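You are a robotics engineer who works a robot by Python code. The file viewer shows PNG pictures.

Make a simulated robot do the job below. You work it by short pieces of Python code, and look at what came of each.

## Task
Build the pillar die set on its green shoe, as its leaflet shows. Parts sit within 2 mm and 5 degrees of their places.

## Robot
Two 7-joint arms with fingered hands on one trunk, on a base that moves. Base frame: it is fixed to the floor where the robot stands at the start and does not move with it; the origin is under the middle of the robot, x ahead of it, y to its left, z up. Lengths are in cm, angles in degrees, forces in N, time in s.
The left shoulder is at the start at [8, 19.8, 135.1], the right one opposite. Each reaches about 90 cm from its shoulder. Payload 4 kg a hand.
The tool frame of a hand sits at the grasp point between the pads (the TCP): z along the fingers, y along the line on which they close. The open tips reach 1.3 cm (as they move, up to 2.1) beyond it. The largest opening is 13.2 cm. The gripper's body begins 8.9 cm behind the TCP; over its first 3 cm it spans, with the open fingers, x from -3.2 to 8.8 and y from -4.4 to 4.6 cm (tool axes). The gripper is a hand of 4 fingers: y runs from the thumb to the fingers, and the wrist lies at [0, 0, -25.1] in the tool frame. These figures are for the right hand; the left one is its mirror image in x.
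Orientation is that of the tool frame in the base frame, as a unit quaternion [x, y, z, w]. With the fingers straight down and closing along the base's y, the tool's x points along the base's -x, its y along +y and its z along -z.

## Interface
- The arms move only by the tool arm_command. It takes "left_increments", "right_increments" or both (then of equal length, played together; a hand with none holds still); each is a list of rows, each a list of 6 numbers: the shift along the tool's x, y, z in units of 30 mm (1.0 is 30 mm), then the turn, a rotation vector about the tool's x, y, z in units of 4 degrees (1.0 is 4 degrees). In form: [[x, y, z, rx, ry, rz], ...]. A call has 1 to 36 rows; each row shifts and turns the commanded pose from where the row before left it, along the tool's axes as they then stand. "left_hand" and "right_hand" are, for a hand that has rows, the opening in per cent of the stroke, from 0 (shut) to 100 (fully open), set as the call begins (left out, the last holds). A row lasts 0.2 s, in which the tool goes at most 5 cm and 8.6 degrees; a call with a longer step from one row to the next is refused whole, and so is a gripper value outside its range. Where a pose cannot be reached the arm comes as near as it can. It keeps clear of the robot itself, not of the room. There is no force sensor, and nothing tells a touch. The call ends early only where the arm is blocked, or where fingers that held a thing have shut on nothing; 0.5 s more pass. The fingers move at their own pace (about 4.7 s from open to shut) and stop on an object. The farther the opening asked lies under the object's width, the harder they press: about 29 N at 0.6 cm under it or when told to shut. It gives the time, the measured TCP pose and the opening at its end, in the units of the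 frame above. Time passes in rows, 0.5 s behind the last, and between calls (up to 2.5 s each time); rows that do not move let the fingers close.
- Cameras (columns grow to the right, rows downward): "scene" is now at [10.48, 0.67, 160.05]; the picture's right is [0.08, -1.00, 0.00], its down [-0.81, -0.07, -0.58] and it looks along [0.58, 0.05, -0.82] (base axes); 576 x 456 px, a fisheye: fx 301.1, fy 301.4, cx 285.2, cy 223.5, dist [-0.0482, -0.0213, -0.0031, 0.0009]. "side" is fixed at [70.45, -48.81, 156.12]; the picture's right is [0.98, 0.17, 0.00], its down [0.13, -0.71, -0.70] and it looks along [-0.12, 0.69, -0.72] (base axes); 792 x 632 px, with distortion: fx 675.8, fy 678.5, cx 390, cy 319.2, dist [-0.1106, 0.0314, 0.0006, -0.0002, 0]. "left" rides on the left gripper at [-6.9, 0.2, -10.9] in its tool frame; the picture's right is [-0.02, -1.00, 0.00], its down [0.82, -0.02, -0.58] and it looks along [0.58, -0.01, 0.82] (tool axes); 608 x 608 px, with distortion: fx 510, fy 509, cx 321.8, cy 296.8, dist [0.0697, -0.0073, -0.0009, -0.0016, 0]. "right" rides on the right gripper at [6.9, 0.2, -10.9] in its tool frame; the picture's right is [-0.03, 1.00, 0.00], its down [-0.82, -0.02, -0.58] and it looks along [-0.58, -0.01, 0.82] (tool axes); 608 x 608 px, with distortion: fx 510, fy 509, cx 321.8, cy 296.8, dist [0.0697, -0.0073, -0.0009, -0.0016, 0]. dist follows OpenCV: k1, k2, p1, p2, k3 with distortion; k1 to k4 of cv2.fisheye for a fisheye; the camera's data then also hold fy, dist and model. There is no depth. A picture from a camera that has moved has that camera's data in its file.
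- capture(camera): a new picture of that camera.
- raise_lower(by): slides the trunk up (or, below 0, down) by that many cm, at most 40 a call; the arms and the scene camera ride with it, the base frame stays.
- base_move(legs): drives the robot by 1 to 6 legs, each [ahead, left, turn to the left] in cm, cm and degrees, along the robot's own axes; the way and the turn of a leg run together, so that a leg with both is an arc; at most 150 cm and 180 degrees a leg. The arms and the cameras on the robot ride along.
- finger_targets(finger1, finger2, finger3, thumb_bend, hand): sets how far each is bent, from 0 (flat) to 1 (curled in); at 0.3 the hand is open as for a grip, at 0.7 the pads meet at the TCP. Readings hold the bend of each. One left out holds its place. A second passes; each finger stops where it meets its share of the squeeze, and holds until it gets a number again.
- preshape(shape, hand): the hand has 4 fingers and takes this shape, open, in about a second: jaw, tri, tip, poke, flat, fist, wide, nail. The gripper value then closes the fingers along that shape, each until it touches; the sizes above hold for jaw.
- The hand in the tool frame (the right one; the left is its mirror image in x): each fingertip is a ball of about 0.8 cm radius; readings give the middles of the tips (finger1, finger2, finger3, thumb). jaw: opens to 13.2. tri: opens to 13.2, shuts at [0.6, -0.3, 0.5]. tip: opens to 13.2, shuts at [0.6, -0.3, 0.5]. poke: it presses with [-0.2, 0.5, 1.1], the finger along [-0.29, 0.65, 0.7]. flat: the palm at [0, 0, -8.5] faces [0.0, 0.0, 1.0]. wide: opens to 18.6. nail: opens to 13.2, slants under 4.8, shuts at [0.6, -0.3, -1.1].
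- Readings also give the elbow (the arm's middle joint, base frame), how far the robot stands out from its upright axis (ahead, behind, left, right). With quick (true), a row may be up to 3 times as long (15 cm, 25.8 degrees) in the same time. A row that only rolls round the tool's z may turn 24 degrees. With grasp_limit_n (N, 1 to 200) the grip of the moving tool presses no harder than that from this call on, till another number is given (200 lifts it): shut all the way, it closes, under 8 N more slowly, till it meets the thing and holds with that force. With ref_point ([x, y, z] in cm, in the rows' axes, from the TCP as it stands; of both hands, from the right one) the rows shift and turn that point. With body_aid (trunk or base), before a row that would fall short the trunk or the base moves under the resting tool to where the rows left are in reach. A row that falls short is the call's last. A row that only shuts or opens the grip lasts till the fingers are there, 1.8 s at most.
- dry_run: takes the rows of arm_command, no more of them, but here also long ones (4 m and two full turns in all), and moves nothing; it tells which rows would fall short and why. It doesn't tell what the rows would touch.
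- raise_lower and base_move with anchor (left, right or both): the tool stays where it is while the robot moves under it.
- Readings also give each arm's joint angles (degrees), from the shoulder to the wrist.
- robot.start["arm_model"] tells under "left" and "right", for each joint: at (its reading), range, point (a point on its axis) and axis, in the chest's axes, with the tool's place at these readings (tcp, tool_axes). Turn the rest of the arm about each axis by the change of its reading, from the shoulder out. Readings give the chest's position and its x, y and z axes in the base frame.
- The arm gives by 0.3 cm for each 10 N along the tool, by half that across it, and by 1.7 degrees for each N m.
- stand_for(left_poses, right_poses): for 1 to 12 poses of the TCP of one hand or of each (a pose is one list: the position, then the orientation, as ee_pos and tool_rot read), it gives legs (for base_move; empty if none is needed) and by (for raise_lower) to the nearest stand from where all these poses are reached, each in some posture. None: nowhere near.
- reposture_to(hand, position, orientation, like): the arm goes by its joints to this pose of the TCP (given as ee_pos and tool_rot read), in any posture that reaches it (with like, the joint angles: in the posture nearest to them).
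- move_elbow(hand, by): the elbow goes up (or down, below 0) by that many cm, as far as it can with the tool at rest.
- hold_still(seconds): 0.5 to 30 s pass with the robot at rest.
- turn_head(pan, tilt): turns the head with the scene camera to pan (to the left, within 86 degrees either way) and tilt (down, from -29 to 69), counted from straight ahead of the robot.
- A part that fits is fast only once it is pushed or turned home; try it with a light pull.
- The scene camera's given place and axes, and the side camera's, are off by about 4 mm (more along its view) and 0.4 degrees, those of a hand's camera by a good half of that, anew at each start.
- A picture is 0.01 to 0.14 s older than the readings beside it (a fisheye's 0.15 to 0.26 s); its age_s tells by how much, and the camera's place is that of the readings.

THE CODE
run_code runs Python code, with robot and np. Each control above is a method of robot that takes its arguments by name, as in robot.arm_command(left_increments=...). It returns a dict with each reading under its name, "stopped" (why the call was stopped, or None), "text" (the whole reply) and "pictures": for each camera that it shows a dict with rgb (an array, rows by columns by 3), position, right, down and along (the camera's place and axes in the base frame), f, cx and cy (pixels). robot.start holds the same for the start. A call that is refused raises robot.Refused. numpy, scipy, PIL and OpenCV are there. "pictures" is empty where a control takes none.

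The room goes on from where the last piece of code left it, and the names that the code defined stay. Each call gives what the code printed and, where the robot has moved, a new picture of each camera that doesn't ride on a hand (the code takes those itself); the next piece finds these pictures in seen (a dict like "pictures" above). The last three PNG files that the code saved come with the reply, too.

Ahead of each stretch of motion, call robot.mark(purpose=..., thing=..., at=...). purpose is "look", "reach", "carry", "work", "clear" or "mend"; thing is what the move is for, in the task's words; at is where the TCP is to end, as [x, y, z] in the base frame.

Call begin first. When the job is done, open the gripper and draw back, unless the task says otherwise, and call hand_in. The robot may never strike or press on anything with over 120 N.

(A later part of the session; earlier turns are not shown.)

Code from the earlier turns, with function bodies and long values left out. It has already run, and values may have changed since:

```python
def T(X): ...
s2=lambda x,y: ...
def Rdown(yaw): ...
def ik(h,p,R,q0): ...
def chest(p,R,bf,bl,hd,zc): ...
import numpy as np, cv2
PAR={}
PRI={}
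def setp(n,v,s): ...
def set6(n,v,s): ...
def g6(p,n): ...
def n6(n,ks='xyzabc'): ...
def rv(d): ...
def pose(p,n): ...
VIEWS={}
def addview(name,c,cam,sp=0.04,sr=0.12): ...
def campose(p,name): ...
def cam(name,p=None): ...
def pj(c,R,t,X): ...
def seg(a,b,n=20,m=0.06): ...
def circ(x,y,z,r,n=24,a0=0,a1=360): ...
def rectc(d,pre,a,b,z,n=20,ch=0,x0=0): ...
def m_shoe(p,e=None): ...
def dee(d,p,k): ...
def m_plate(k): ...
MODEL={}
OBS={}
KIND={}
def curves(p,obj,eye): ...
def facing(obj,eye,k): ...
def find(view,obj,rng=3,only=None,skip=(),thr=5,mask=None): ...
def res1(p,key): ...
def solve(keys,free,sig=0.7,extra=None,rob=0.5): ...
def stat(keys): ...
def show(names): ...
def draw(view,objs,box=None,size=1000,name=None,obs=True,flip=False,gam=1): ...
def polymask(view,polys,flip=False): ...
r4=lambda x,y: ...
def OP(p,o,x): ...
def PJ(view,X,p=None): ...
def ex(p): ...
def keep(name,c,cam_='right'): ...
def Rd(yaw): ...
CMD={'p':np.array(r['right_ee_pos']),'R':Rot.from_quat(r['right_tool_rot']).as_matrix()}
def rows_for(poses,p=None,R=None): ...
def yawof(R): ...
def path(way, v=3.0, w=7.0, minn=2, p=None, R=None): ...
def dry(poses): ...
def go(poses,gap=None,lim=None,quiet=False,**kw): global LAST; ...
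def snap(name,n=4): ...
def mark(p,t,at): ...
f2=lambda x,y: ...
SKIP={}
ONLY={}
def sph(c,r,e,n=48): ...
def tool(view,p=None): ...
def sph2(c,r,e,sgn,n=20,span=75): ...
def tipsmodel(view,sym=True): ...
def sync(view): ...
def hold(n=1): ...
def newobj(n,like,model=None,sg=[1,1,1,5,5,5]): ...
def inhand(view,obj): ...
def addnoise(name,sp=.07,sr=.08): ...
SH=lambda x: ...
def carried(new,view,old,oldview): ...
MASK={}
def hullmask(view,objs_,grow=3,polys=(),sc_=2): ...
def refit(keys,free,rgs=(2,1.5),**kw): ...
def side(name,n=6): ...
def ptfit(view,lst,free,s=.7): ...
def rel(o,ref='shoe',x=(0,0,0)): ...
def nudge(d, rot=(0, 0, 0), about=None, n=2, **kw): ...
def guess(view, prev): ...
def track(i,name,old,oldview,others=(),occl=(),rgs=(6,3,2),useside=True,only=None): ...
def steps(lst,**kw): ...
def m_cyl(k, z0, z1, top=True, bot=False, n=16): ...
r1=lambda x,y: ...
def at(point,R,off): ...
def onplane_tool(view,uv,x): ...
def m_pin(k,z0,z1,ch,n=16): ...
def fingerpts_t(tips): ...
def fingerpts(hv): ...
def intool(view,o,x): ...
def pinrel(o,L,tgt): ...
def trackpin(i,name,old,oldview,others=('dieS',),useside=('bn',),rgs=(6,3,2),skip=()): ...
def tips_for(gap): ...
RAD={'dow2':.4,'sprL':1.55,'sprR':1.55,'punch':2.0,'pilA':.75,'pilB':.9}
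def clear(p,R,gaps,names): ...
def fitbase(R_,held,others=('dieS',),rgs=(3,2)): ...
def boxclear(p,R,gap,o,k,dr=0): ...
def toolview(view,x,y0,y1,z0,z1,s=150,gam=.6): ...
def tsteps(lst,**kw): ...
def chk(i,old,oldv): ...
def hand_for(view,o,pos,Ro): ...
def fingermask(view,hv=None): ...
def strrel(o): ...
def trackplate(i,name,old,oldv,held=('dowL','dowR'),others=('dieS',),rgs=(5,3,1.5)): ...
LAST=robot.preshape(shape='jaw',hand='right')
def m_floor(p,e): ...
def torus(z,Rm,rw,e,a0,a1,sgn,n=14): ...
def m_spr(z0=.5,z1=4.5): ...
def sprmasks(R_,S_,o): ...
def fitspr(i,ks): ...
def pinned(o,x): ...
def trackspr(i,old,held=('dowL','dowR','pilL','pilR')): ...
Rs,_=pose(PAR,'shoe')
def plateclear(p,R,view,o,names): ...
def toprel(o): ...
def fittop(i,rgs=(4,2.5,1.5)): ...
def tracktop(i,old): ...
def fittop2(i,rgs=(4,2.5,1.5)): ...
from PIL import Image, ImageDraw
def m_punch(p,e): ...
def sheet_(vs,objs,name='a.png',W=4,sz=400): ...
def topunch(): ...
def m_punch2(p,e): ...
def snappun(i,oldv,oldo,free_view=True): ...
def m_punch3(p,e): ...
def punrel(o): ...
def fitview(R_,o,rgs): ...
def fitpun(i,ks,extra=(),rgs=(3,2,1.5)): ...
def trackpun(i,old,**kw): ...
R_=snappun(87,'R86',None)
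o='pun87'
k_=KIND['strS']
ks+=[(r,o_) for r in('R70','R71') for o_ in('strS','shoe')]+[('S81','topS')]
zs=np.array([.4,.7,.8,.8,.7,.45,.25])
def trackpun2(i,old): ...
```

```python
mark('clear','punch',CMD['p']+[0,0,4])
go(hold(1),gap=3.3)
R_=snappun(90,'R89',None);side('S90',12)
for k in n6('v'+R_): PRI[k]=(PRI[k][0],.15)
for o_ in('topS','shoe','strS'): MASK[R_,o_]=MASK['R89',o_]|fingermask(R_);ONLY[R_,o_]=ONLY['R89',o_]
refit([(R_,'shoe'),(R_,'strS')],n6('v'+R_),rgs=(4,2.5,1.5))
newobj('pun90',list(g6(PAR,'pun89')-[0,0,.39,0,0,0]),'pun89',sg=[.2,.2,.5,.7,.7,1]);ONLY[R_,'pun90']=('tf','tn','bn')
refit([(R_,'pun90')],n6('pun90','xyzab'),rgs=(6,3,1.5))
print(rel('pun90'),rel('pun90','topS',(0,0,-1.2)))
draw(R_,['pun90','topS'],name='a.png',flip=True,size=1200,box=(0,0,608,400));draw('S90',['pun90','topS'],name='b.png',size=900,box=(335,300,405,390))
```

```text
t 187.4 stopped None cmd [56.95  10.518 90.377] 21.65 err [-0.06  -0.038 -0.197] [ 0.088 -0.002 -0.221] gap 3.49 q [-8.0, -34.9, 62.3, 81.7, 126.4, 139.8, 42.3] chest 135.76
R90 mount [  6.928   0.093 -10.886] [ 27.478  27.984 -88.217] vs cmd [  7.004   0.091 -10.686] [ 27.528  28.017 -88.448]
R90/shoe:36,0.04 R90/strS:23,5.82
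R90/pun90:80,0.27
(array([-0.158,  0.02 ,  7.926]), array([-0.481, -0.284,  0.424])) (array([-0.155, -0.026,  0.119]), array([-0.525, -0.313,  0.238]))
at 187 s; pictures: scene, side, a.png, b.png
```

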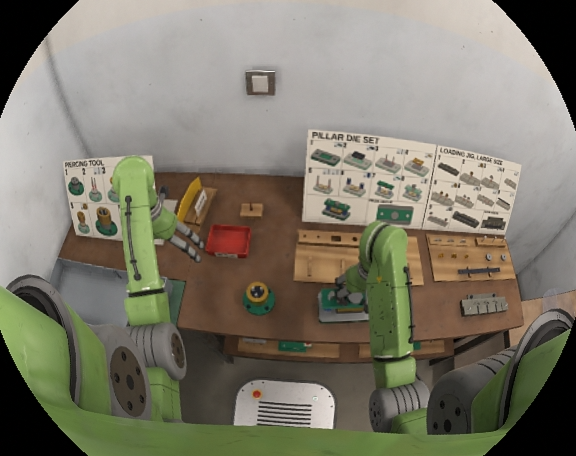

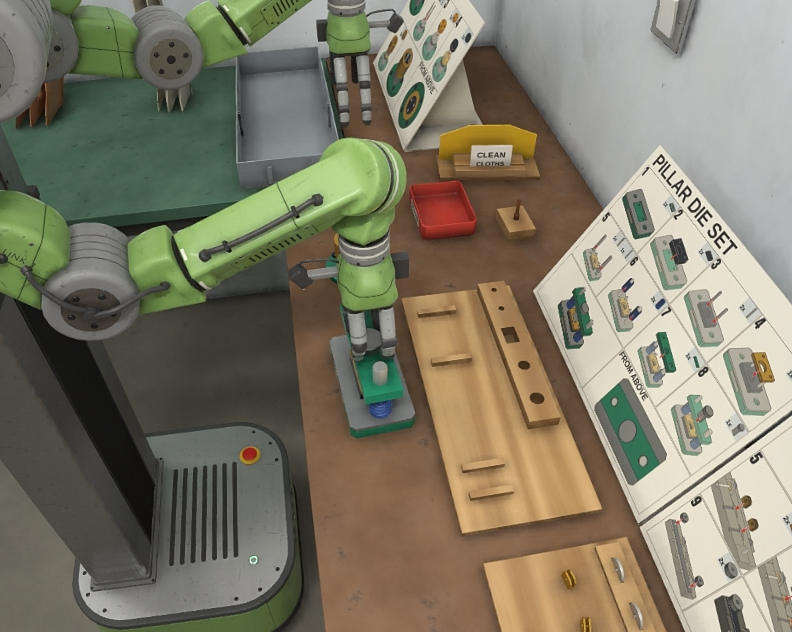

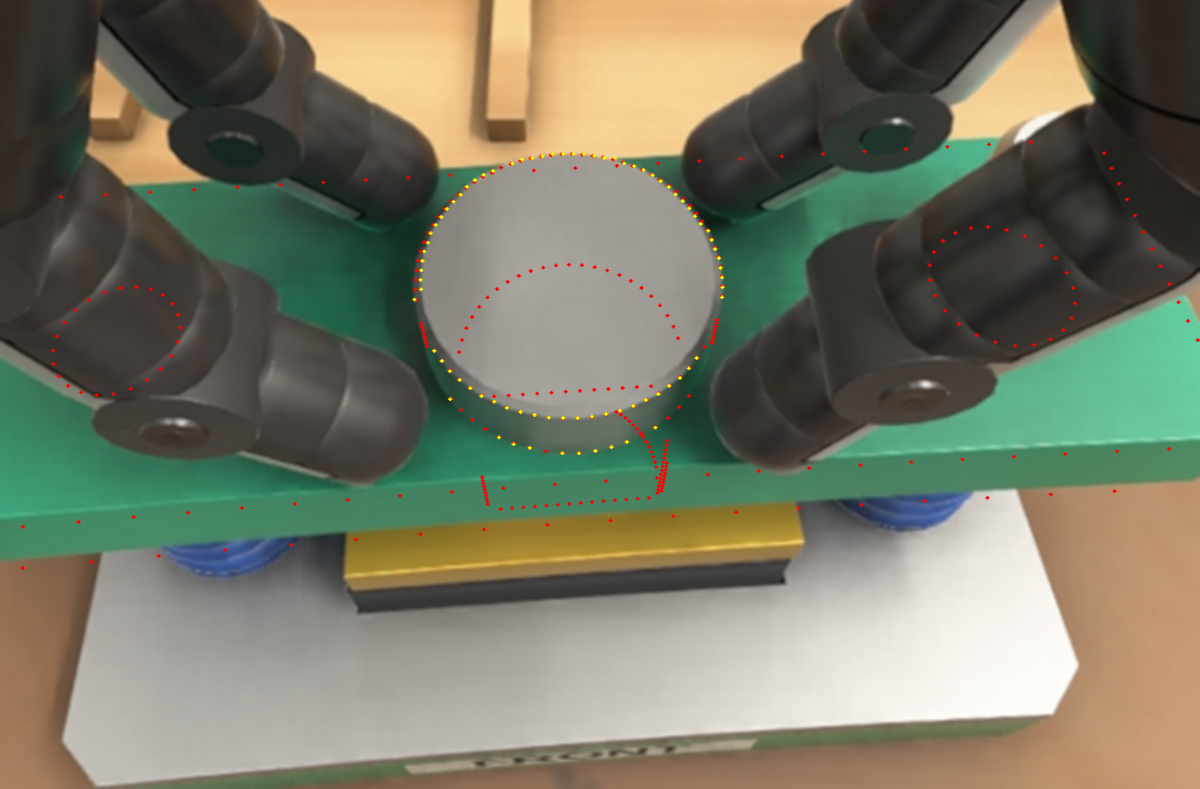

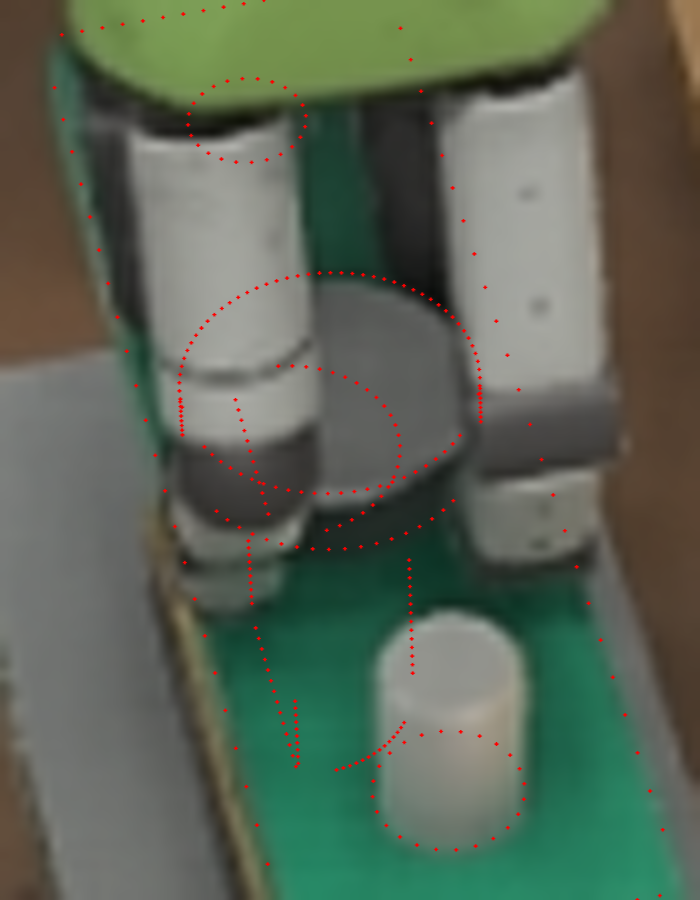

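```python
def raw(x,y): return (608-x*608/1200-.5,400-y*608/1200-.5)
pts=[('strS',(-2.2,3.8,0),raw(345,578)),('strS',(-2.2,-3.8,0),raw(804,543))]
for o_ in('topS','shoe','strS'): OBS.pop((R_,o_),None)
for k in n6('v'+R_): PAR[k]=0
X=np.array([SH((x,y,z)) for x in(-4,4) for y in(-8,8) for z in(0,6)])
Rsh,tsh=pose(PAR,'shoe')
ptfit(R_,[('shoe',tuple((x-tsh)@Rsh),tuple(u)) for x,u in zip(X,PJ('R89',X))],n6('v'+R_))
newobj('topF','topS',sg=[.08,.08,.03,.1,.1,.4]);MASK[R_,'topF']=fingermask(R_)|hullmask(R_,['pun90'],grow=3)&(np.arange(608)[:,None]>168);ONLY[R_,'topF']=('oF','uF','oB','oR')
ks=[(R_,'shoe'),(R_,'strS'),(R_,'topF')]
refit(ks,n6('v'+R_)+n6('topF'),rgs=(2.5,2,1.5))
newobj('pun90',list(g6(PAR,'pun89')-[0,0,.39,0,0,0]),'pun89',sg=[.2,.2,.5,.7,.7,1])
refit([(R_,'pun90')],n6('pun90','xyzab'),rgs=(4,2,1.5))
print(rel('topF'),rel('pun90'),rel('pun90','topF',(0,0,-1.2)))
draw(R_,['pun90','topF','strS'],name='a.png',flip=True,size=1200,box=(0,0,608,400));draw('S90',['pun90','topF'],name='b.png',size=900,box=(335,300,405,390))
```

```text
R90/shoe:42,0.07 R90/strS:26,0.09 R90/topF:37,0.14
R90/pun90:79,0.26
(array([0.065, 0.036, 6.605]), array([0.044, 0.033, 0.11 ])) (array([-0.15 , -0.062,  7.758]), array([-0.486, -0.208,  0.424])) (array([-0.211, -0.108, -0.047]), array([-0.531, -0.24 ,  0.314]))
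at 187 s; pictures: a.png, b.png
```

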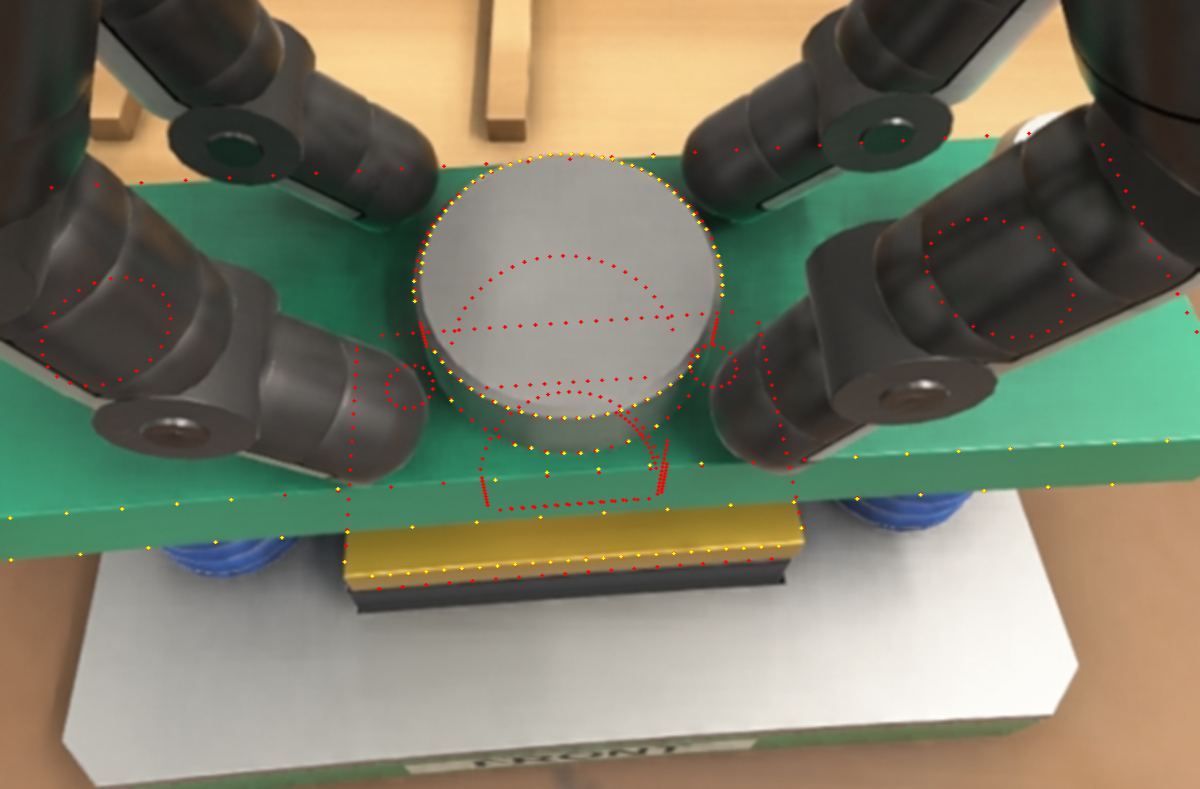

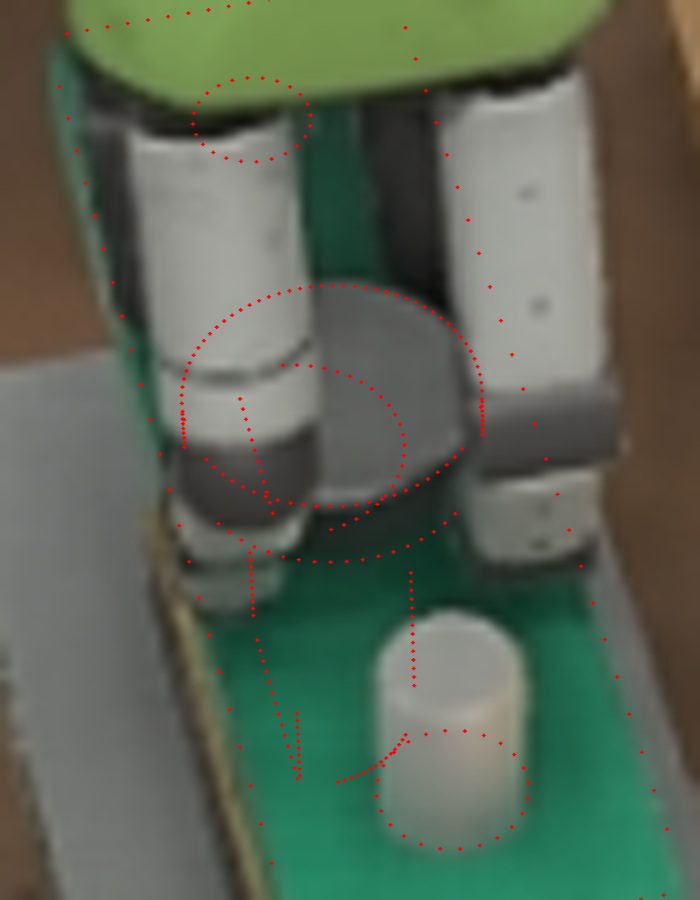

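```python
p0=CMD['p'].copy();Re=Rd(23.8);pe=p0+Rs@np.array([-11,0,0])+[0,0,8.5]
ps=path([(p0+[0,0,3],CMD['R']),(p0+Rs@np.array([-.6,0,0])+[0,0,5.5],Rd(22)),(p0+Rs@np.array([-5,0,0])+[0,0,7.8],Rd(23)),(pe,Re)],v=2.4)
RAD['pun90']=2.0
Pz=np.array([p0]+[p for p,R in ps]);tt=np.arange(len(Pz))*.2+.28
for t in np.arange(0,2.2,.15):
    p=np.array([np.interp(t,tt,Pz[:,k]) for k in range(3)])+[-.09,-.18,-.19];g=3.5+3.0*t
    print(round(t,2),p,round(g,1),clear(p,CMD['R'],[g],['pilL','pilR','pun90']))
dry(ps)
```

```text
0.0 [56.86  10.338 90.187] 3.5 {'pilL': 1.18, 'pilR': 0.69, 'pun90': 0.22, 'leaf': 27.96}
0.15 [56.86  10.338 90.187] 4.0 {'pilL': 1.04, 'pilR': 0.54, 'pun90': 0.41, 'leaf': 27.95}
0.3 [56.86  10.338 90.262] 4.4 {'pilL': 0.91, 'pilR': 0.42, 'pun90': 0.6, 'leaf': 27.98}
0.45 [56.86  10.338 90.83 ] 4.8 {'pilL': 1.0, 'pilR': 0.57, 'pun90': 0.86, 'leaf': 28.26}
0.6 [56.86  10.338 91.954] 5.3 {'pilL': 1.41, 'pilR': 0.98, 'pun90': 1.57, 'leaf': 28.82}
0.75 [56.754 10.291 93.471] 5.8 {'pilL': 1.95, 'pilR': 1.55, 'pun90': 2.82, 'leaf': 29.67}
0.9 [56.445 10.155 95.197] 6.2 {'pilL': 3.01, 'pilR': 2.79, 'pun90': 4.39, 'leaf': 30.82}
1.05 [55.602  9.783 96.393] 6.6 {'pilL': 3.91, 'pilR': 3.8, 'pun90': 5.5, 'leaf': 32.2}
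1.2 [54.14   9.139 97.275] 7.1 {'pilL': 4.78, 'pilR': 4.74, 'pun90': 6.44, 'leaf': 34.02}
1.35 [52.547  8.436 97.882] 7.6 {'pilL': 5.73, 'pilR': 5.74, 'pun90': 7.34, 'leaf': 35.82}
1.5 [50.979  7.745 98.248] 8.0 {'pilL': 6.75, 'pilR': 6.81, 'pun90': 8.22, 'leaf': 37.48}
1.65 [49.402  7.049 98.498] 8.4 {'pilL': 7.9, 'pilR': 8.02, 'pun90': 9.21, 'leaf': 39.08}
1.8 [48.142  6.493 98.622] 8.9 {'pilL': 8.89, 'pilR': 9.05, 'pun90': 10.08, 'leaf': 40.33}
1.95 [47.261  6.105 98.677] 9.4 {'pilL': 9.61, 'pilR': 9.79, 'pun90': 10.75, 'leaf': 41.18}
2.1 [46.796  5.899 98.687] 9.8 {'pilL': 9.99, 'pilR': 10.19, 'pun90': 11.14, 'leaf': 41.62}
every row is in reach
right fingertips at the last pose, as now bent (base frame): [[44.2, 7.6, 98.1], [47.5, 9.1, 98.1], [49.4, 4.8, 98.2], [46.1, 3.2, 98.1]]
at 187 s; pictures: scene, side
```

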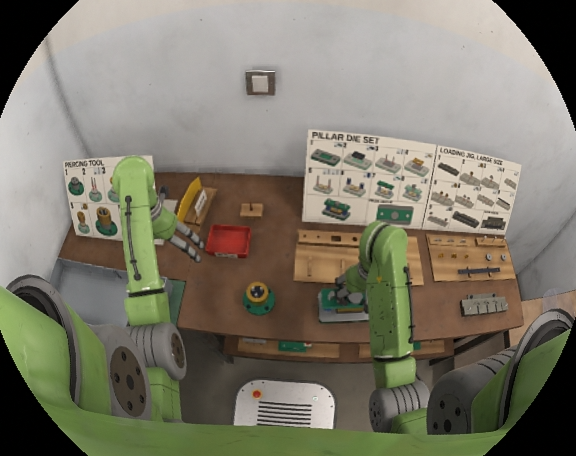

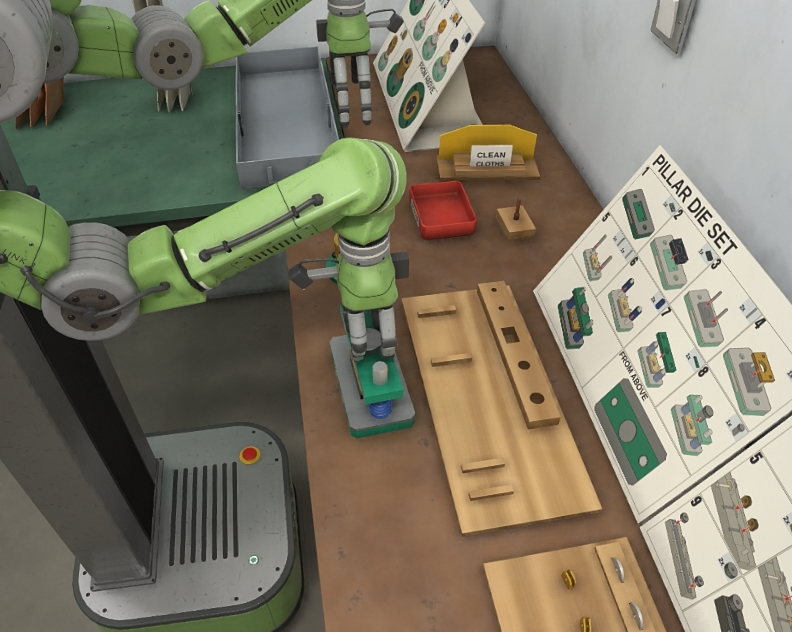

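```python
mark('clear','punch',pe)
go(path([(p0+[0,0,3.2],CMD['R'])],v=1.5,minn=3))
go(path([(p0+Rs@np.array([-.8,0,0])+[0,0,5.5],Rd(22)),(p0+Rs@np.array([-5,0,0])+[0,0,7.8],Rd(23)),(pe,Re)],v=1.2),gap=13.2)
R_=snappun(91,None,None);side('S91',12)
draw(R_,[],name='a.png',flip=True,size=1200,box=(0,0,608,608));draw('S91',['pun90','topF','pilL','pilR','shoe'],name='b.png',size=1000)
```

```text
t 188.7 stopped None cmd [56.95  10.518 93.577] 21.65 err [-0.15  -0.078 -0.177] [ 0.11  -0.114 -0.221] gap 3.19 q [-8.1, -37.6, 69.8, 80.4, 121.1, 146.7, 37.1] chest 135.77
t 192.2 stopped None cmd [46.886  6.079 98.877] 23.8 err [-0.006 -0.069 -0.377] [ 0.384 -0.153 -0.147] gap 13.19 q [-10.1, -66.6, 78.9, 104.8, 110.5, 159.1, 26.4] chest 135.29
R91 mount [  6.861   0.139 -11.105] [ 27.368  28.038 -88.294] vs cmd [  6.951   0.039 -10.693] [ 27.798  28.094 -88.473]
at 192 s; pictures: scene, side, a.png, b.png
```

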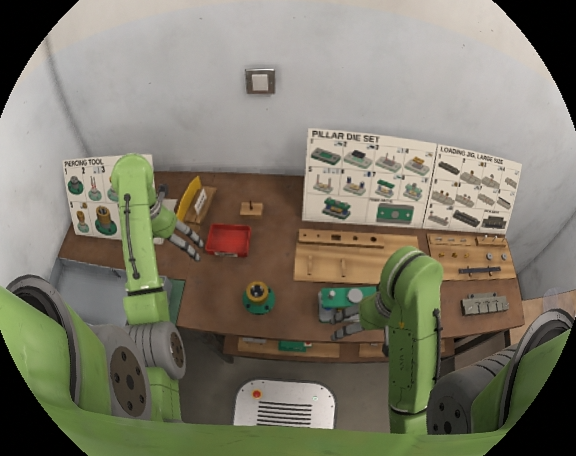

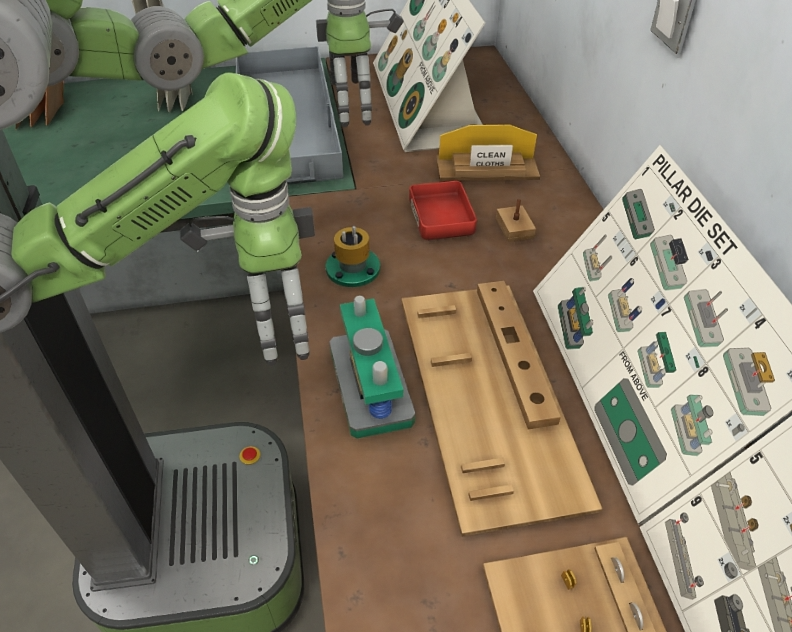

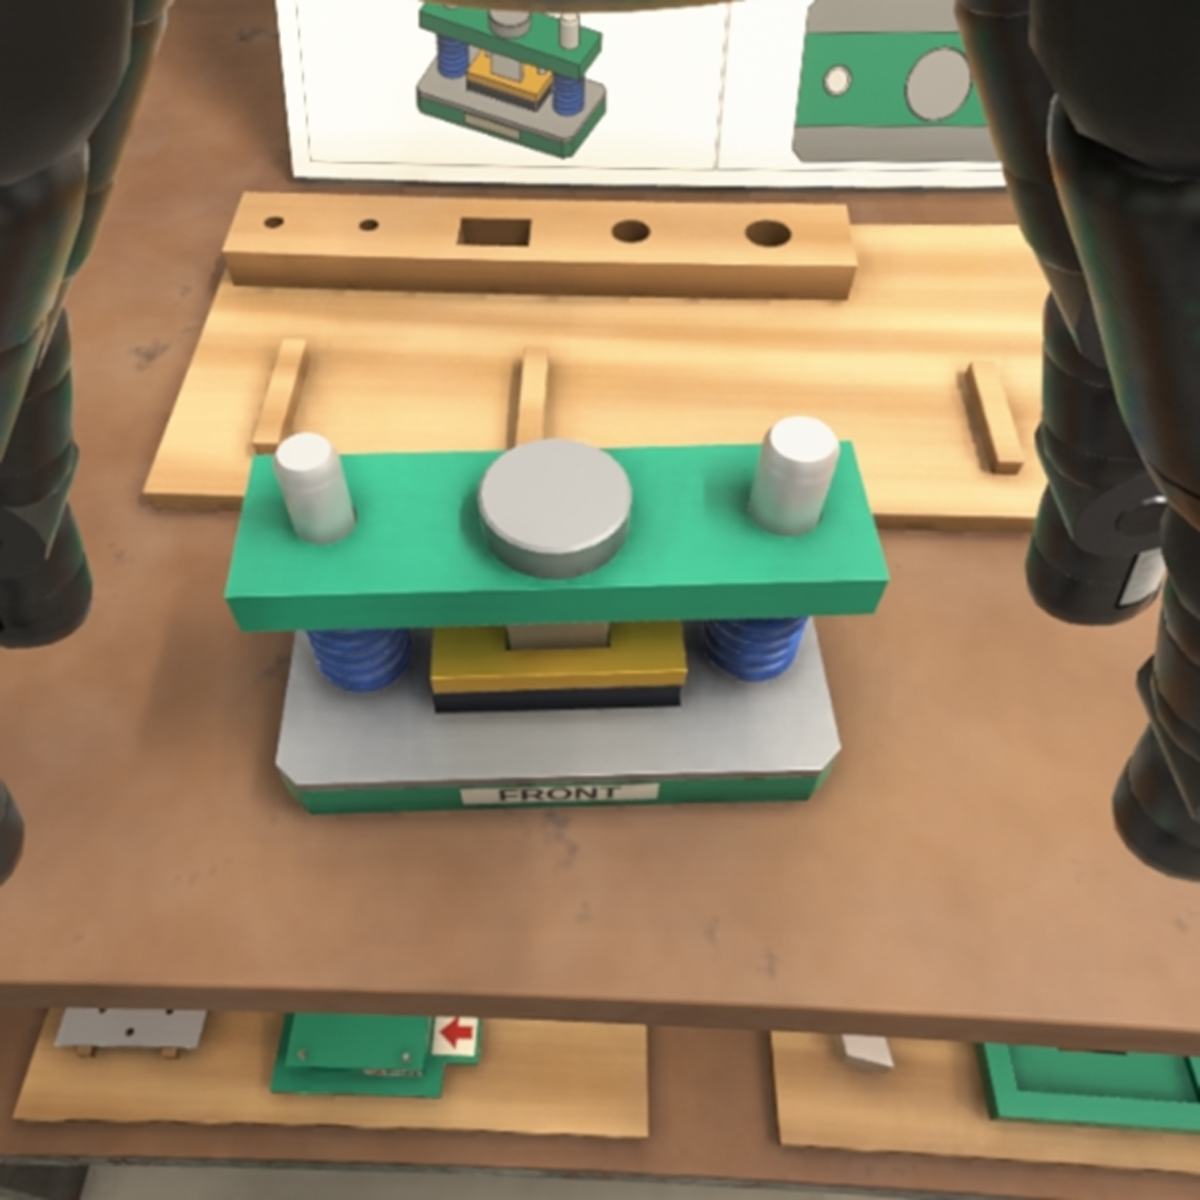

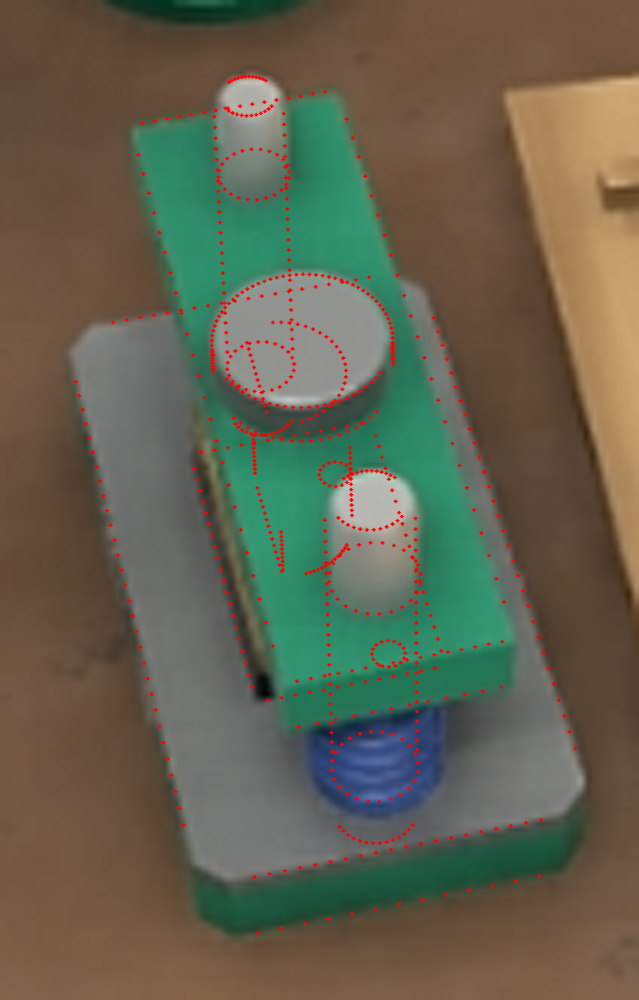

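```python
def raw(x,y): return (608-x*608/1200-.5,608-y*608/1200-.5)
R_='R91';S_='S91'
for k in n6('v'+R_): PRI[k]=(PRI[k][0],.2)
ptfit(R_,[('topF',(-2.5,8.5,0),raw(225,598)),('topF',(-2.5,-8.5,0),raw(889,580)),('topF',(2.5,8.5,0),raw(253,456)),('topF',(2.5,-8.5,0),raw(851,441)),('strS',(-2.2,3.8,0),raw(430,679)),('strS',(-2.2,-3.8,0),raw(687,672))],n6('v'+R_))
Rs,ts=pose(PAR,'shoe')
newobj('sL',[*SH((0,6.2,5)),0,0,0],'spr72',sg=[.3,.3,.03,.2,.2,1]);newobj('sR',[*SH((0,-6.2,5)),0,0,0],'spr67',sg=[.3,.3,.03,.2,.2,1])
newobj('pL','pilL',sg=[.2,.2,.2,.6,.6,1]);newobj('pR','pilR',sg=[.2,.2,.2,.6,.6,1]);newobj('punF','pun90',sg=[.2,.2,.3,.7,.7,1]);newobj('topG','topF',sg=[.2,.2,.2,.5,.5,.5])
MODEL['pL']=lambda p,e:{k:(v[:5] if k[0]=='s' else v) for k,v in MODEL['pilL'](p,e).items() if k in('s1','s2','tf')}
MODEL['pR']=lambda p,e:{k:(v[:5] if k[0]=='s' else v) for k,v in MODEL['pilR'](p,e).items() if k in('s1','s2','tf')}
ht=hullmask(R_,['topG'],grow=3)
MASK[R_,'shoe']=ht;ONLY[R_,'shoe']=('oF','oL','oR','uF');MASK[R_,'strS']=ht;ONLY[R_,'strS']=('oF','oL','oR','Df')
MASK[R_,'topG']=hullmask(R_,['pL','pR'],grow=3)|(hullmask(R_,['punF'],grow=3)&(np.arange(608)[:,None]>340));ONLY[R_,'topG']=('oF','uF','oB','oL','oR')
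MASK[S_,'topG']=hullmask(S_,['pL','pR','punF'],grow=2);SKIP[S_,'topG']=('hL','hR','Da','Df')
for v_ in(R_,S_): ONLY[v_,'punF']=('tf','bn','s1','s2')
for o_ in('sL','sR'): MASK[R_,o_]=ht;ONLY[R_,o_]=('bn','s1','s2')
ks=[(R_,o_) for o_ in('shoe','strS','topG','punF','pL','pR','sL','sR')]+[(S_,o_) for o_ in('topG','punF','pL','pR')]
refit(ks,n6('v'+R_)+n6('topG')+n6('punF','xyzab')+n6('pL','xyzab')+n6('pR','xyzab')+n6('sL','xy')+n6('sR','xy')+n6('strS','xyc'),rgs=(3,2,1.5))
for o_ in('strS','pL','pR','sL','sR','topG','punF'): print(o_,*rel(o_))
draw(R_,['punF','topG','pL','pR','sL','sR'],name='a.png',flip=True,size=1300,box=(140,180,510,410))
a=VIEWS['S0']['rgb'];b_=VIEWS['S91']['rgb'];Image.fromarray(np.clip(np.hstack([a,b_]),0,255).astype(np.uint8)).save('b.png')
```

```text
R91/shoe:74,0.11 R91/strS:48,0.18 R91/topG:86,0.12 R91/punF:78,0.20 R91/pL:22,0.12 R91/pR:22,0.06 R91/sL:20,0.16 R91/sR:22,0.22 S91/topG:82,0.13 S91/punF:78,0.19 S91/pL:22,0.15 S91/pR:22,0.15
strS [ 0.03  -0.051  1.915] [0.    0.    0.283]
pL [0.029 6.171 9.243] [  0.071  -0.057 -23.297]
pR [ 0.038 -6.245  9.26 ] [  0.04   -0.117 -23.972]
sL [0.03  6.088 5.   ] [  0.      0.    -23.799]
sR [ 0.036 -6.213  5.   ] [  0.      0.    -23.799]
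topG [ 0.045 -0.057  6.602] [0.05  0.31  0.164]
punF [-0.17  -0.039  7.811] [-0.259  0.042  0.424]
at 192 s; pictures: a.png, b.png
```

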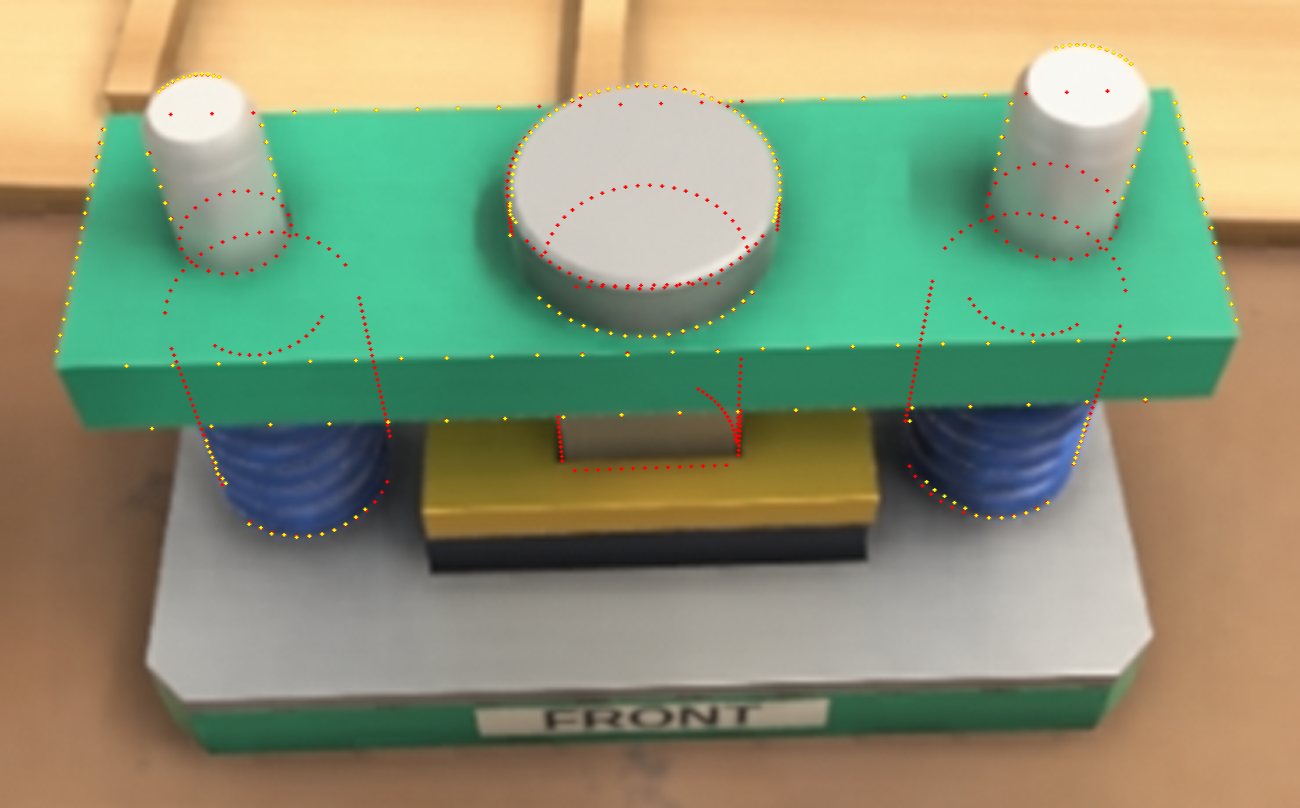

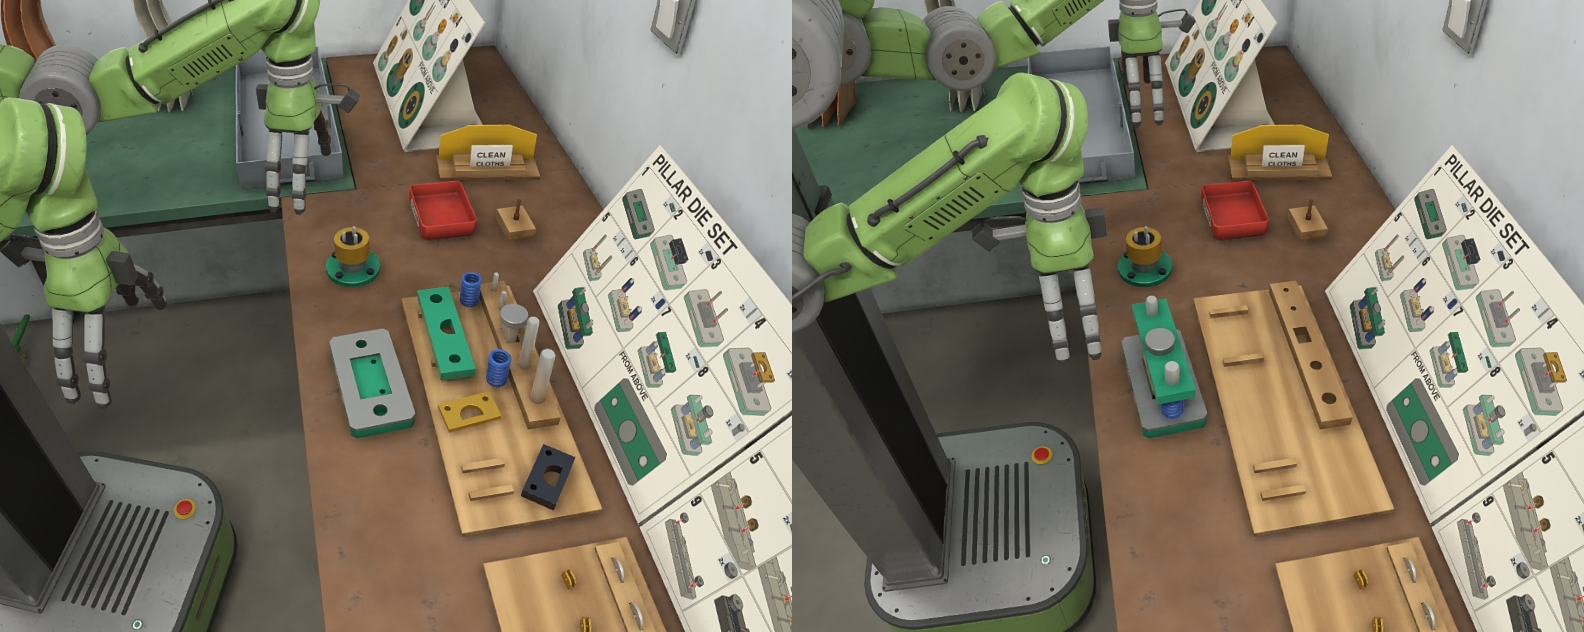

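Request:
hand_in()

```text
Handed in.
```

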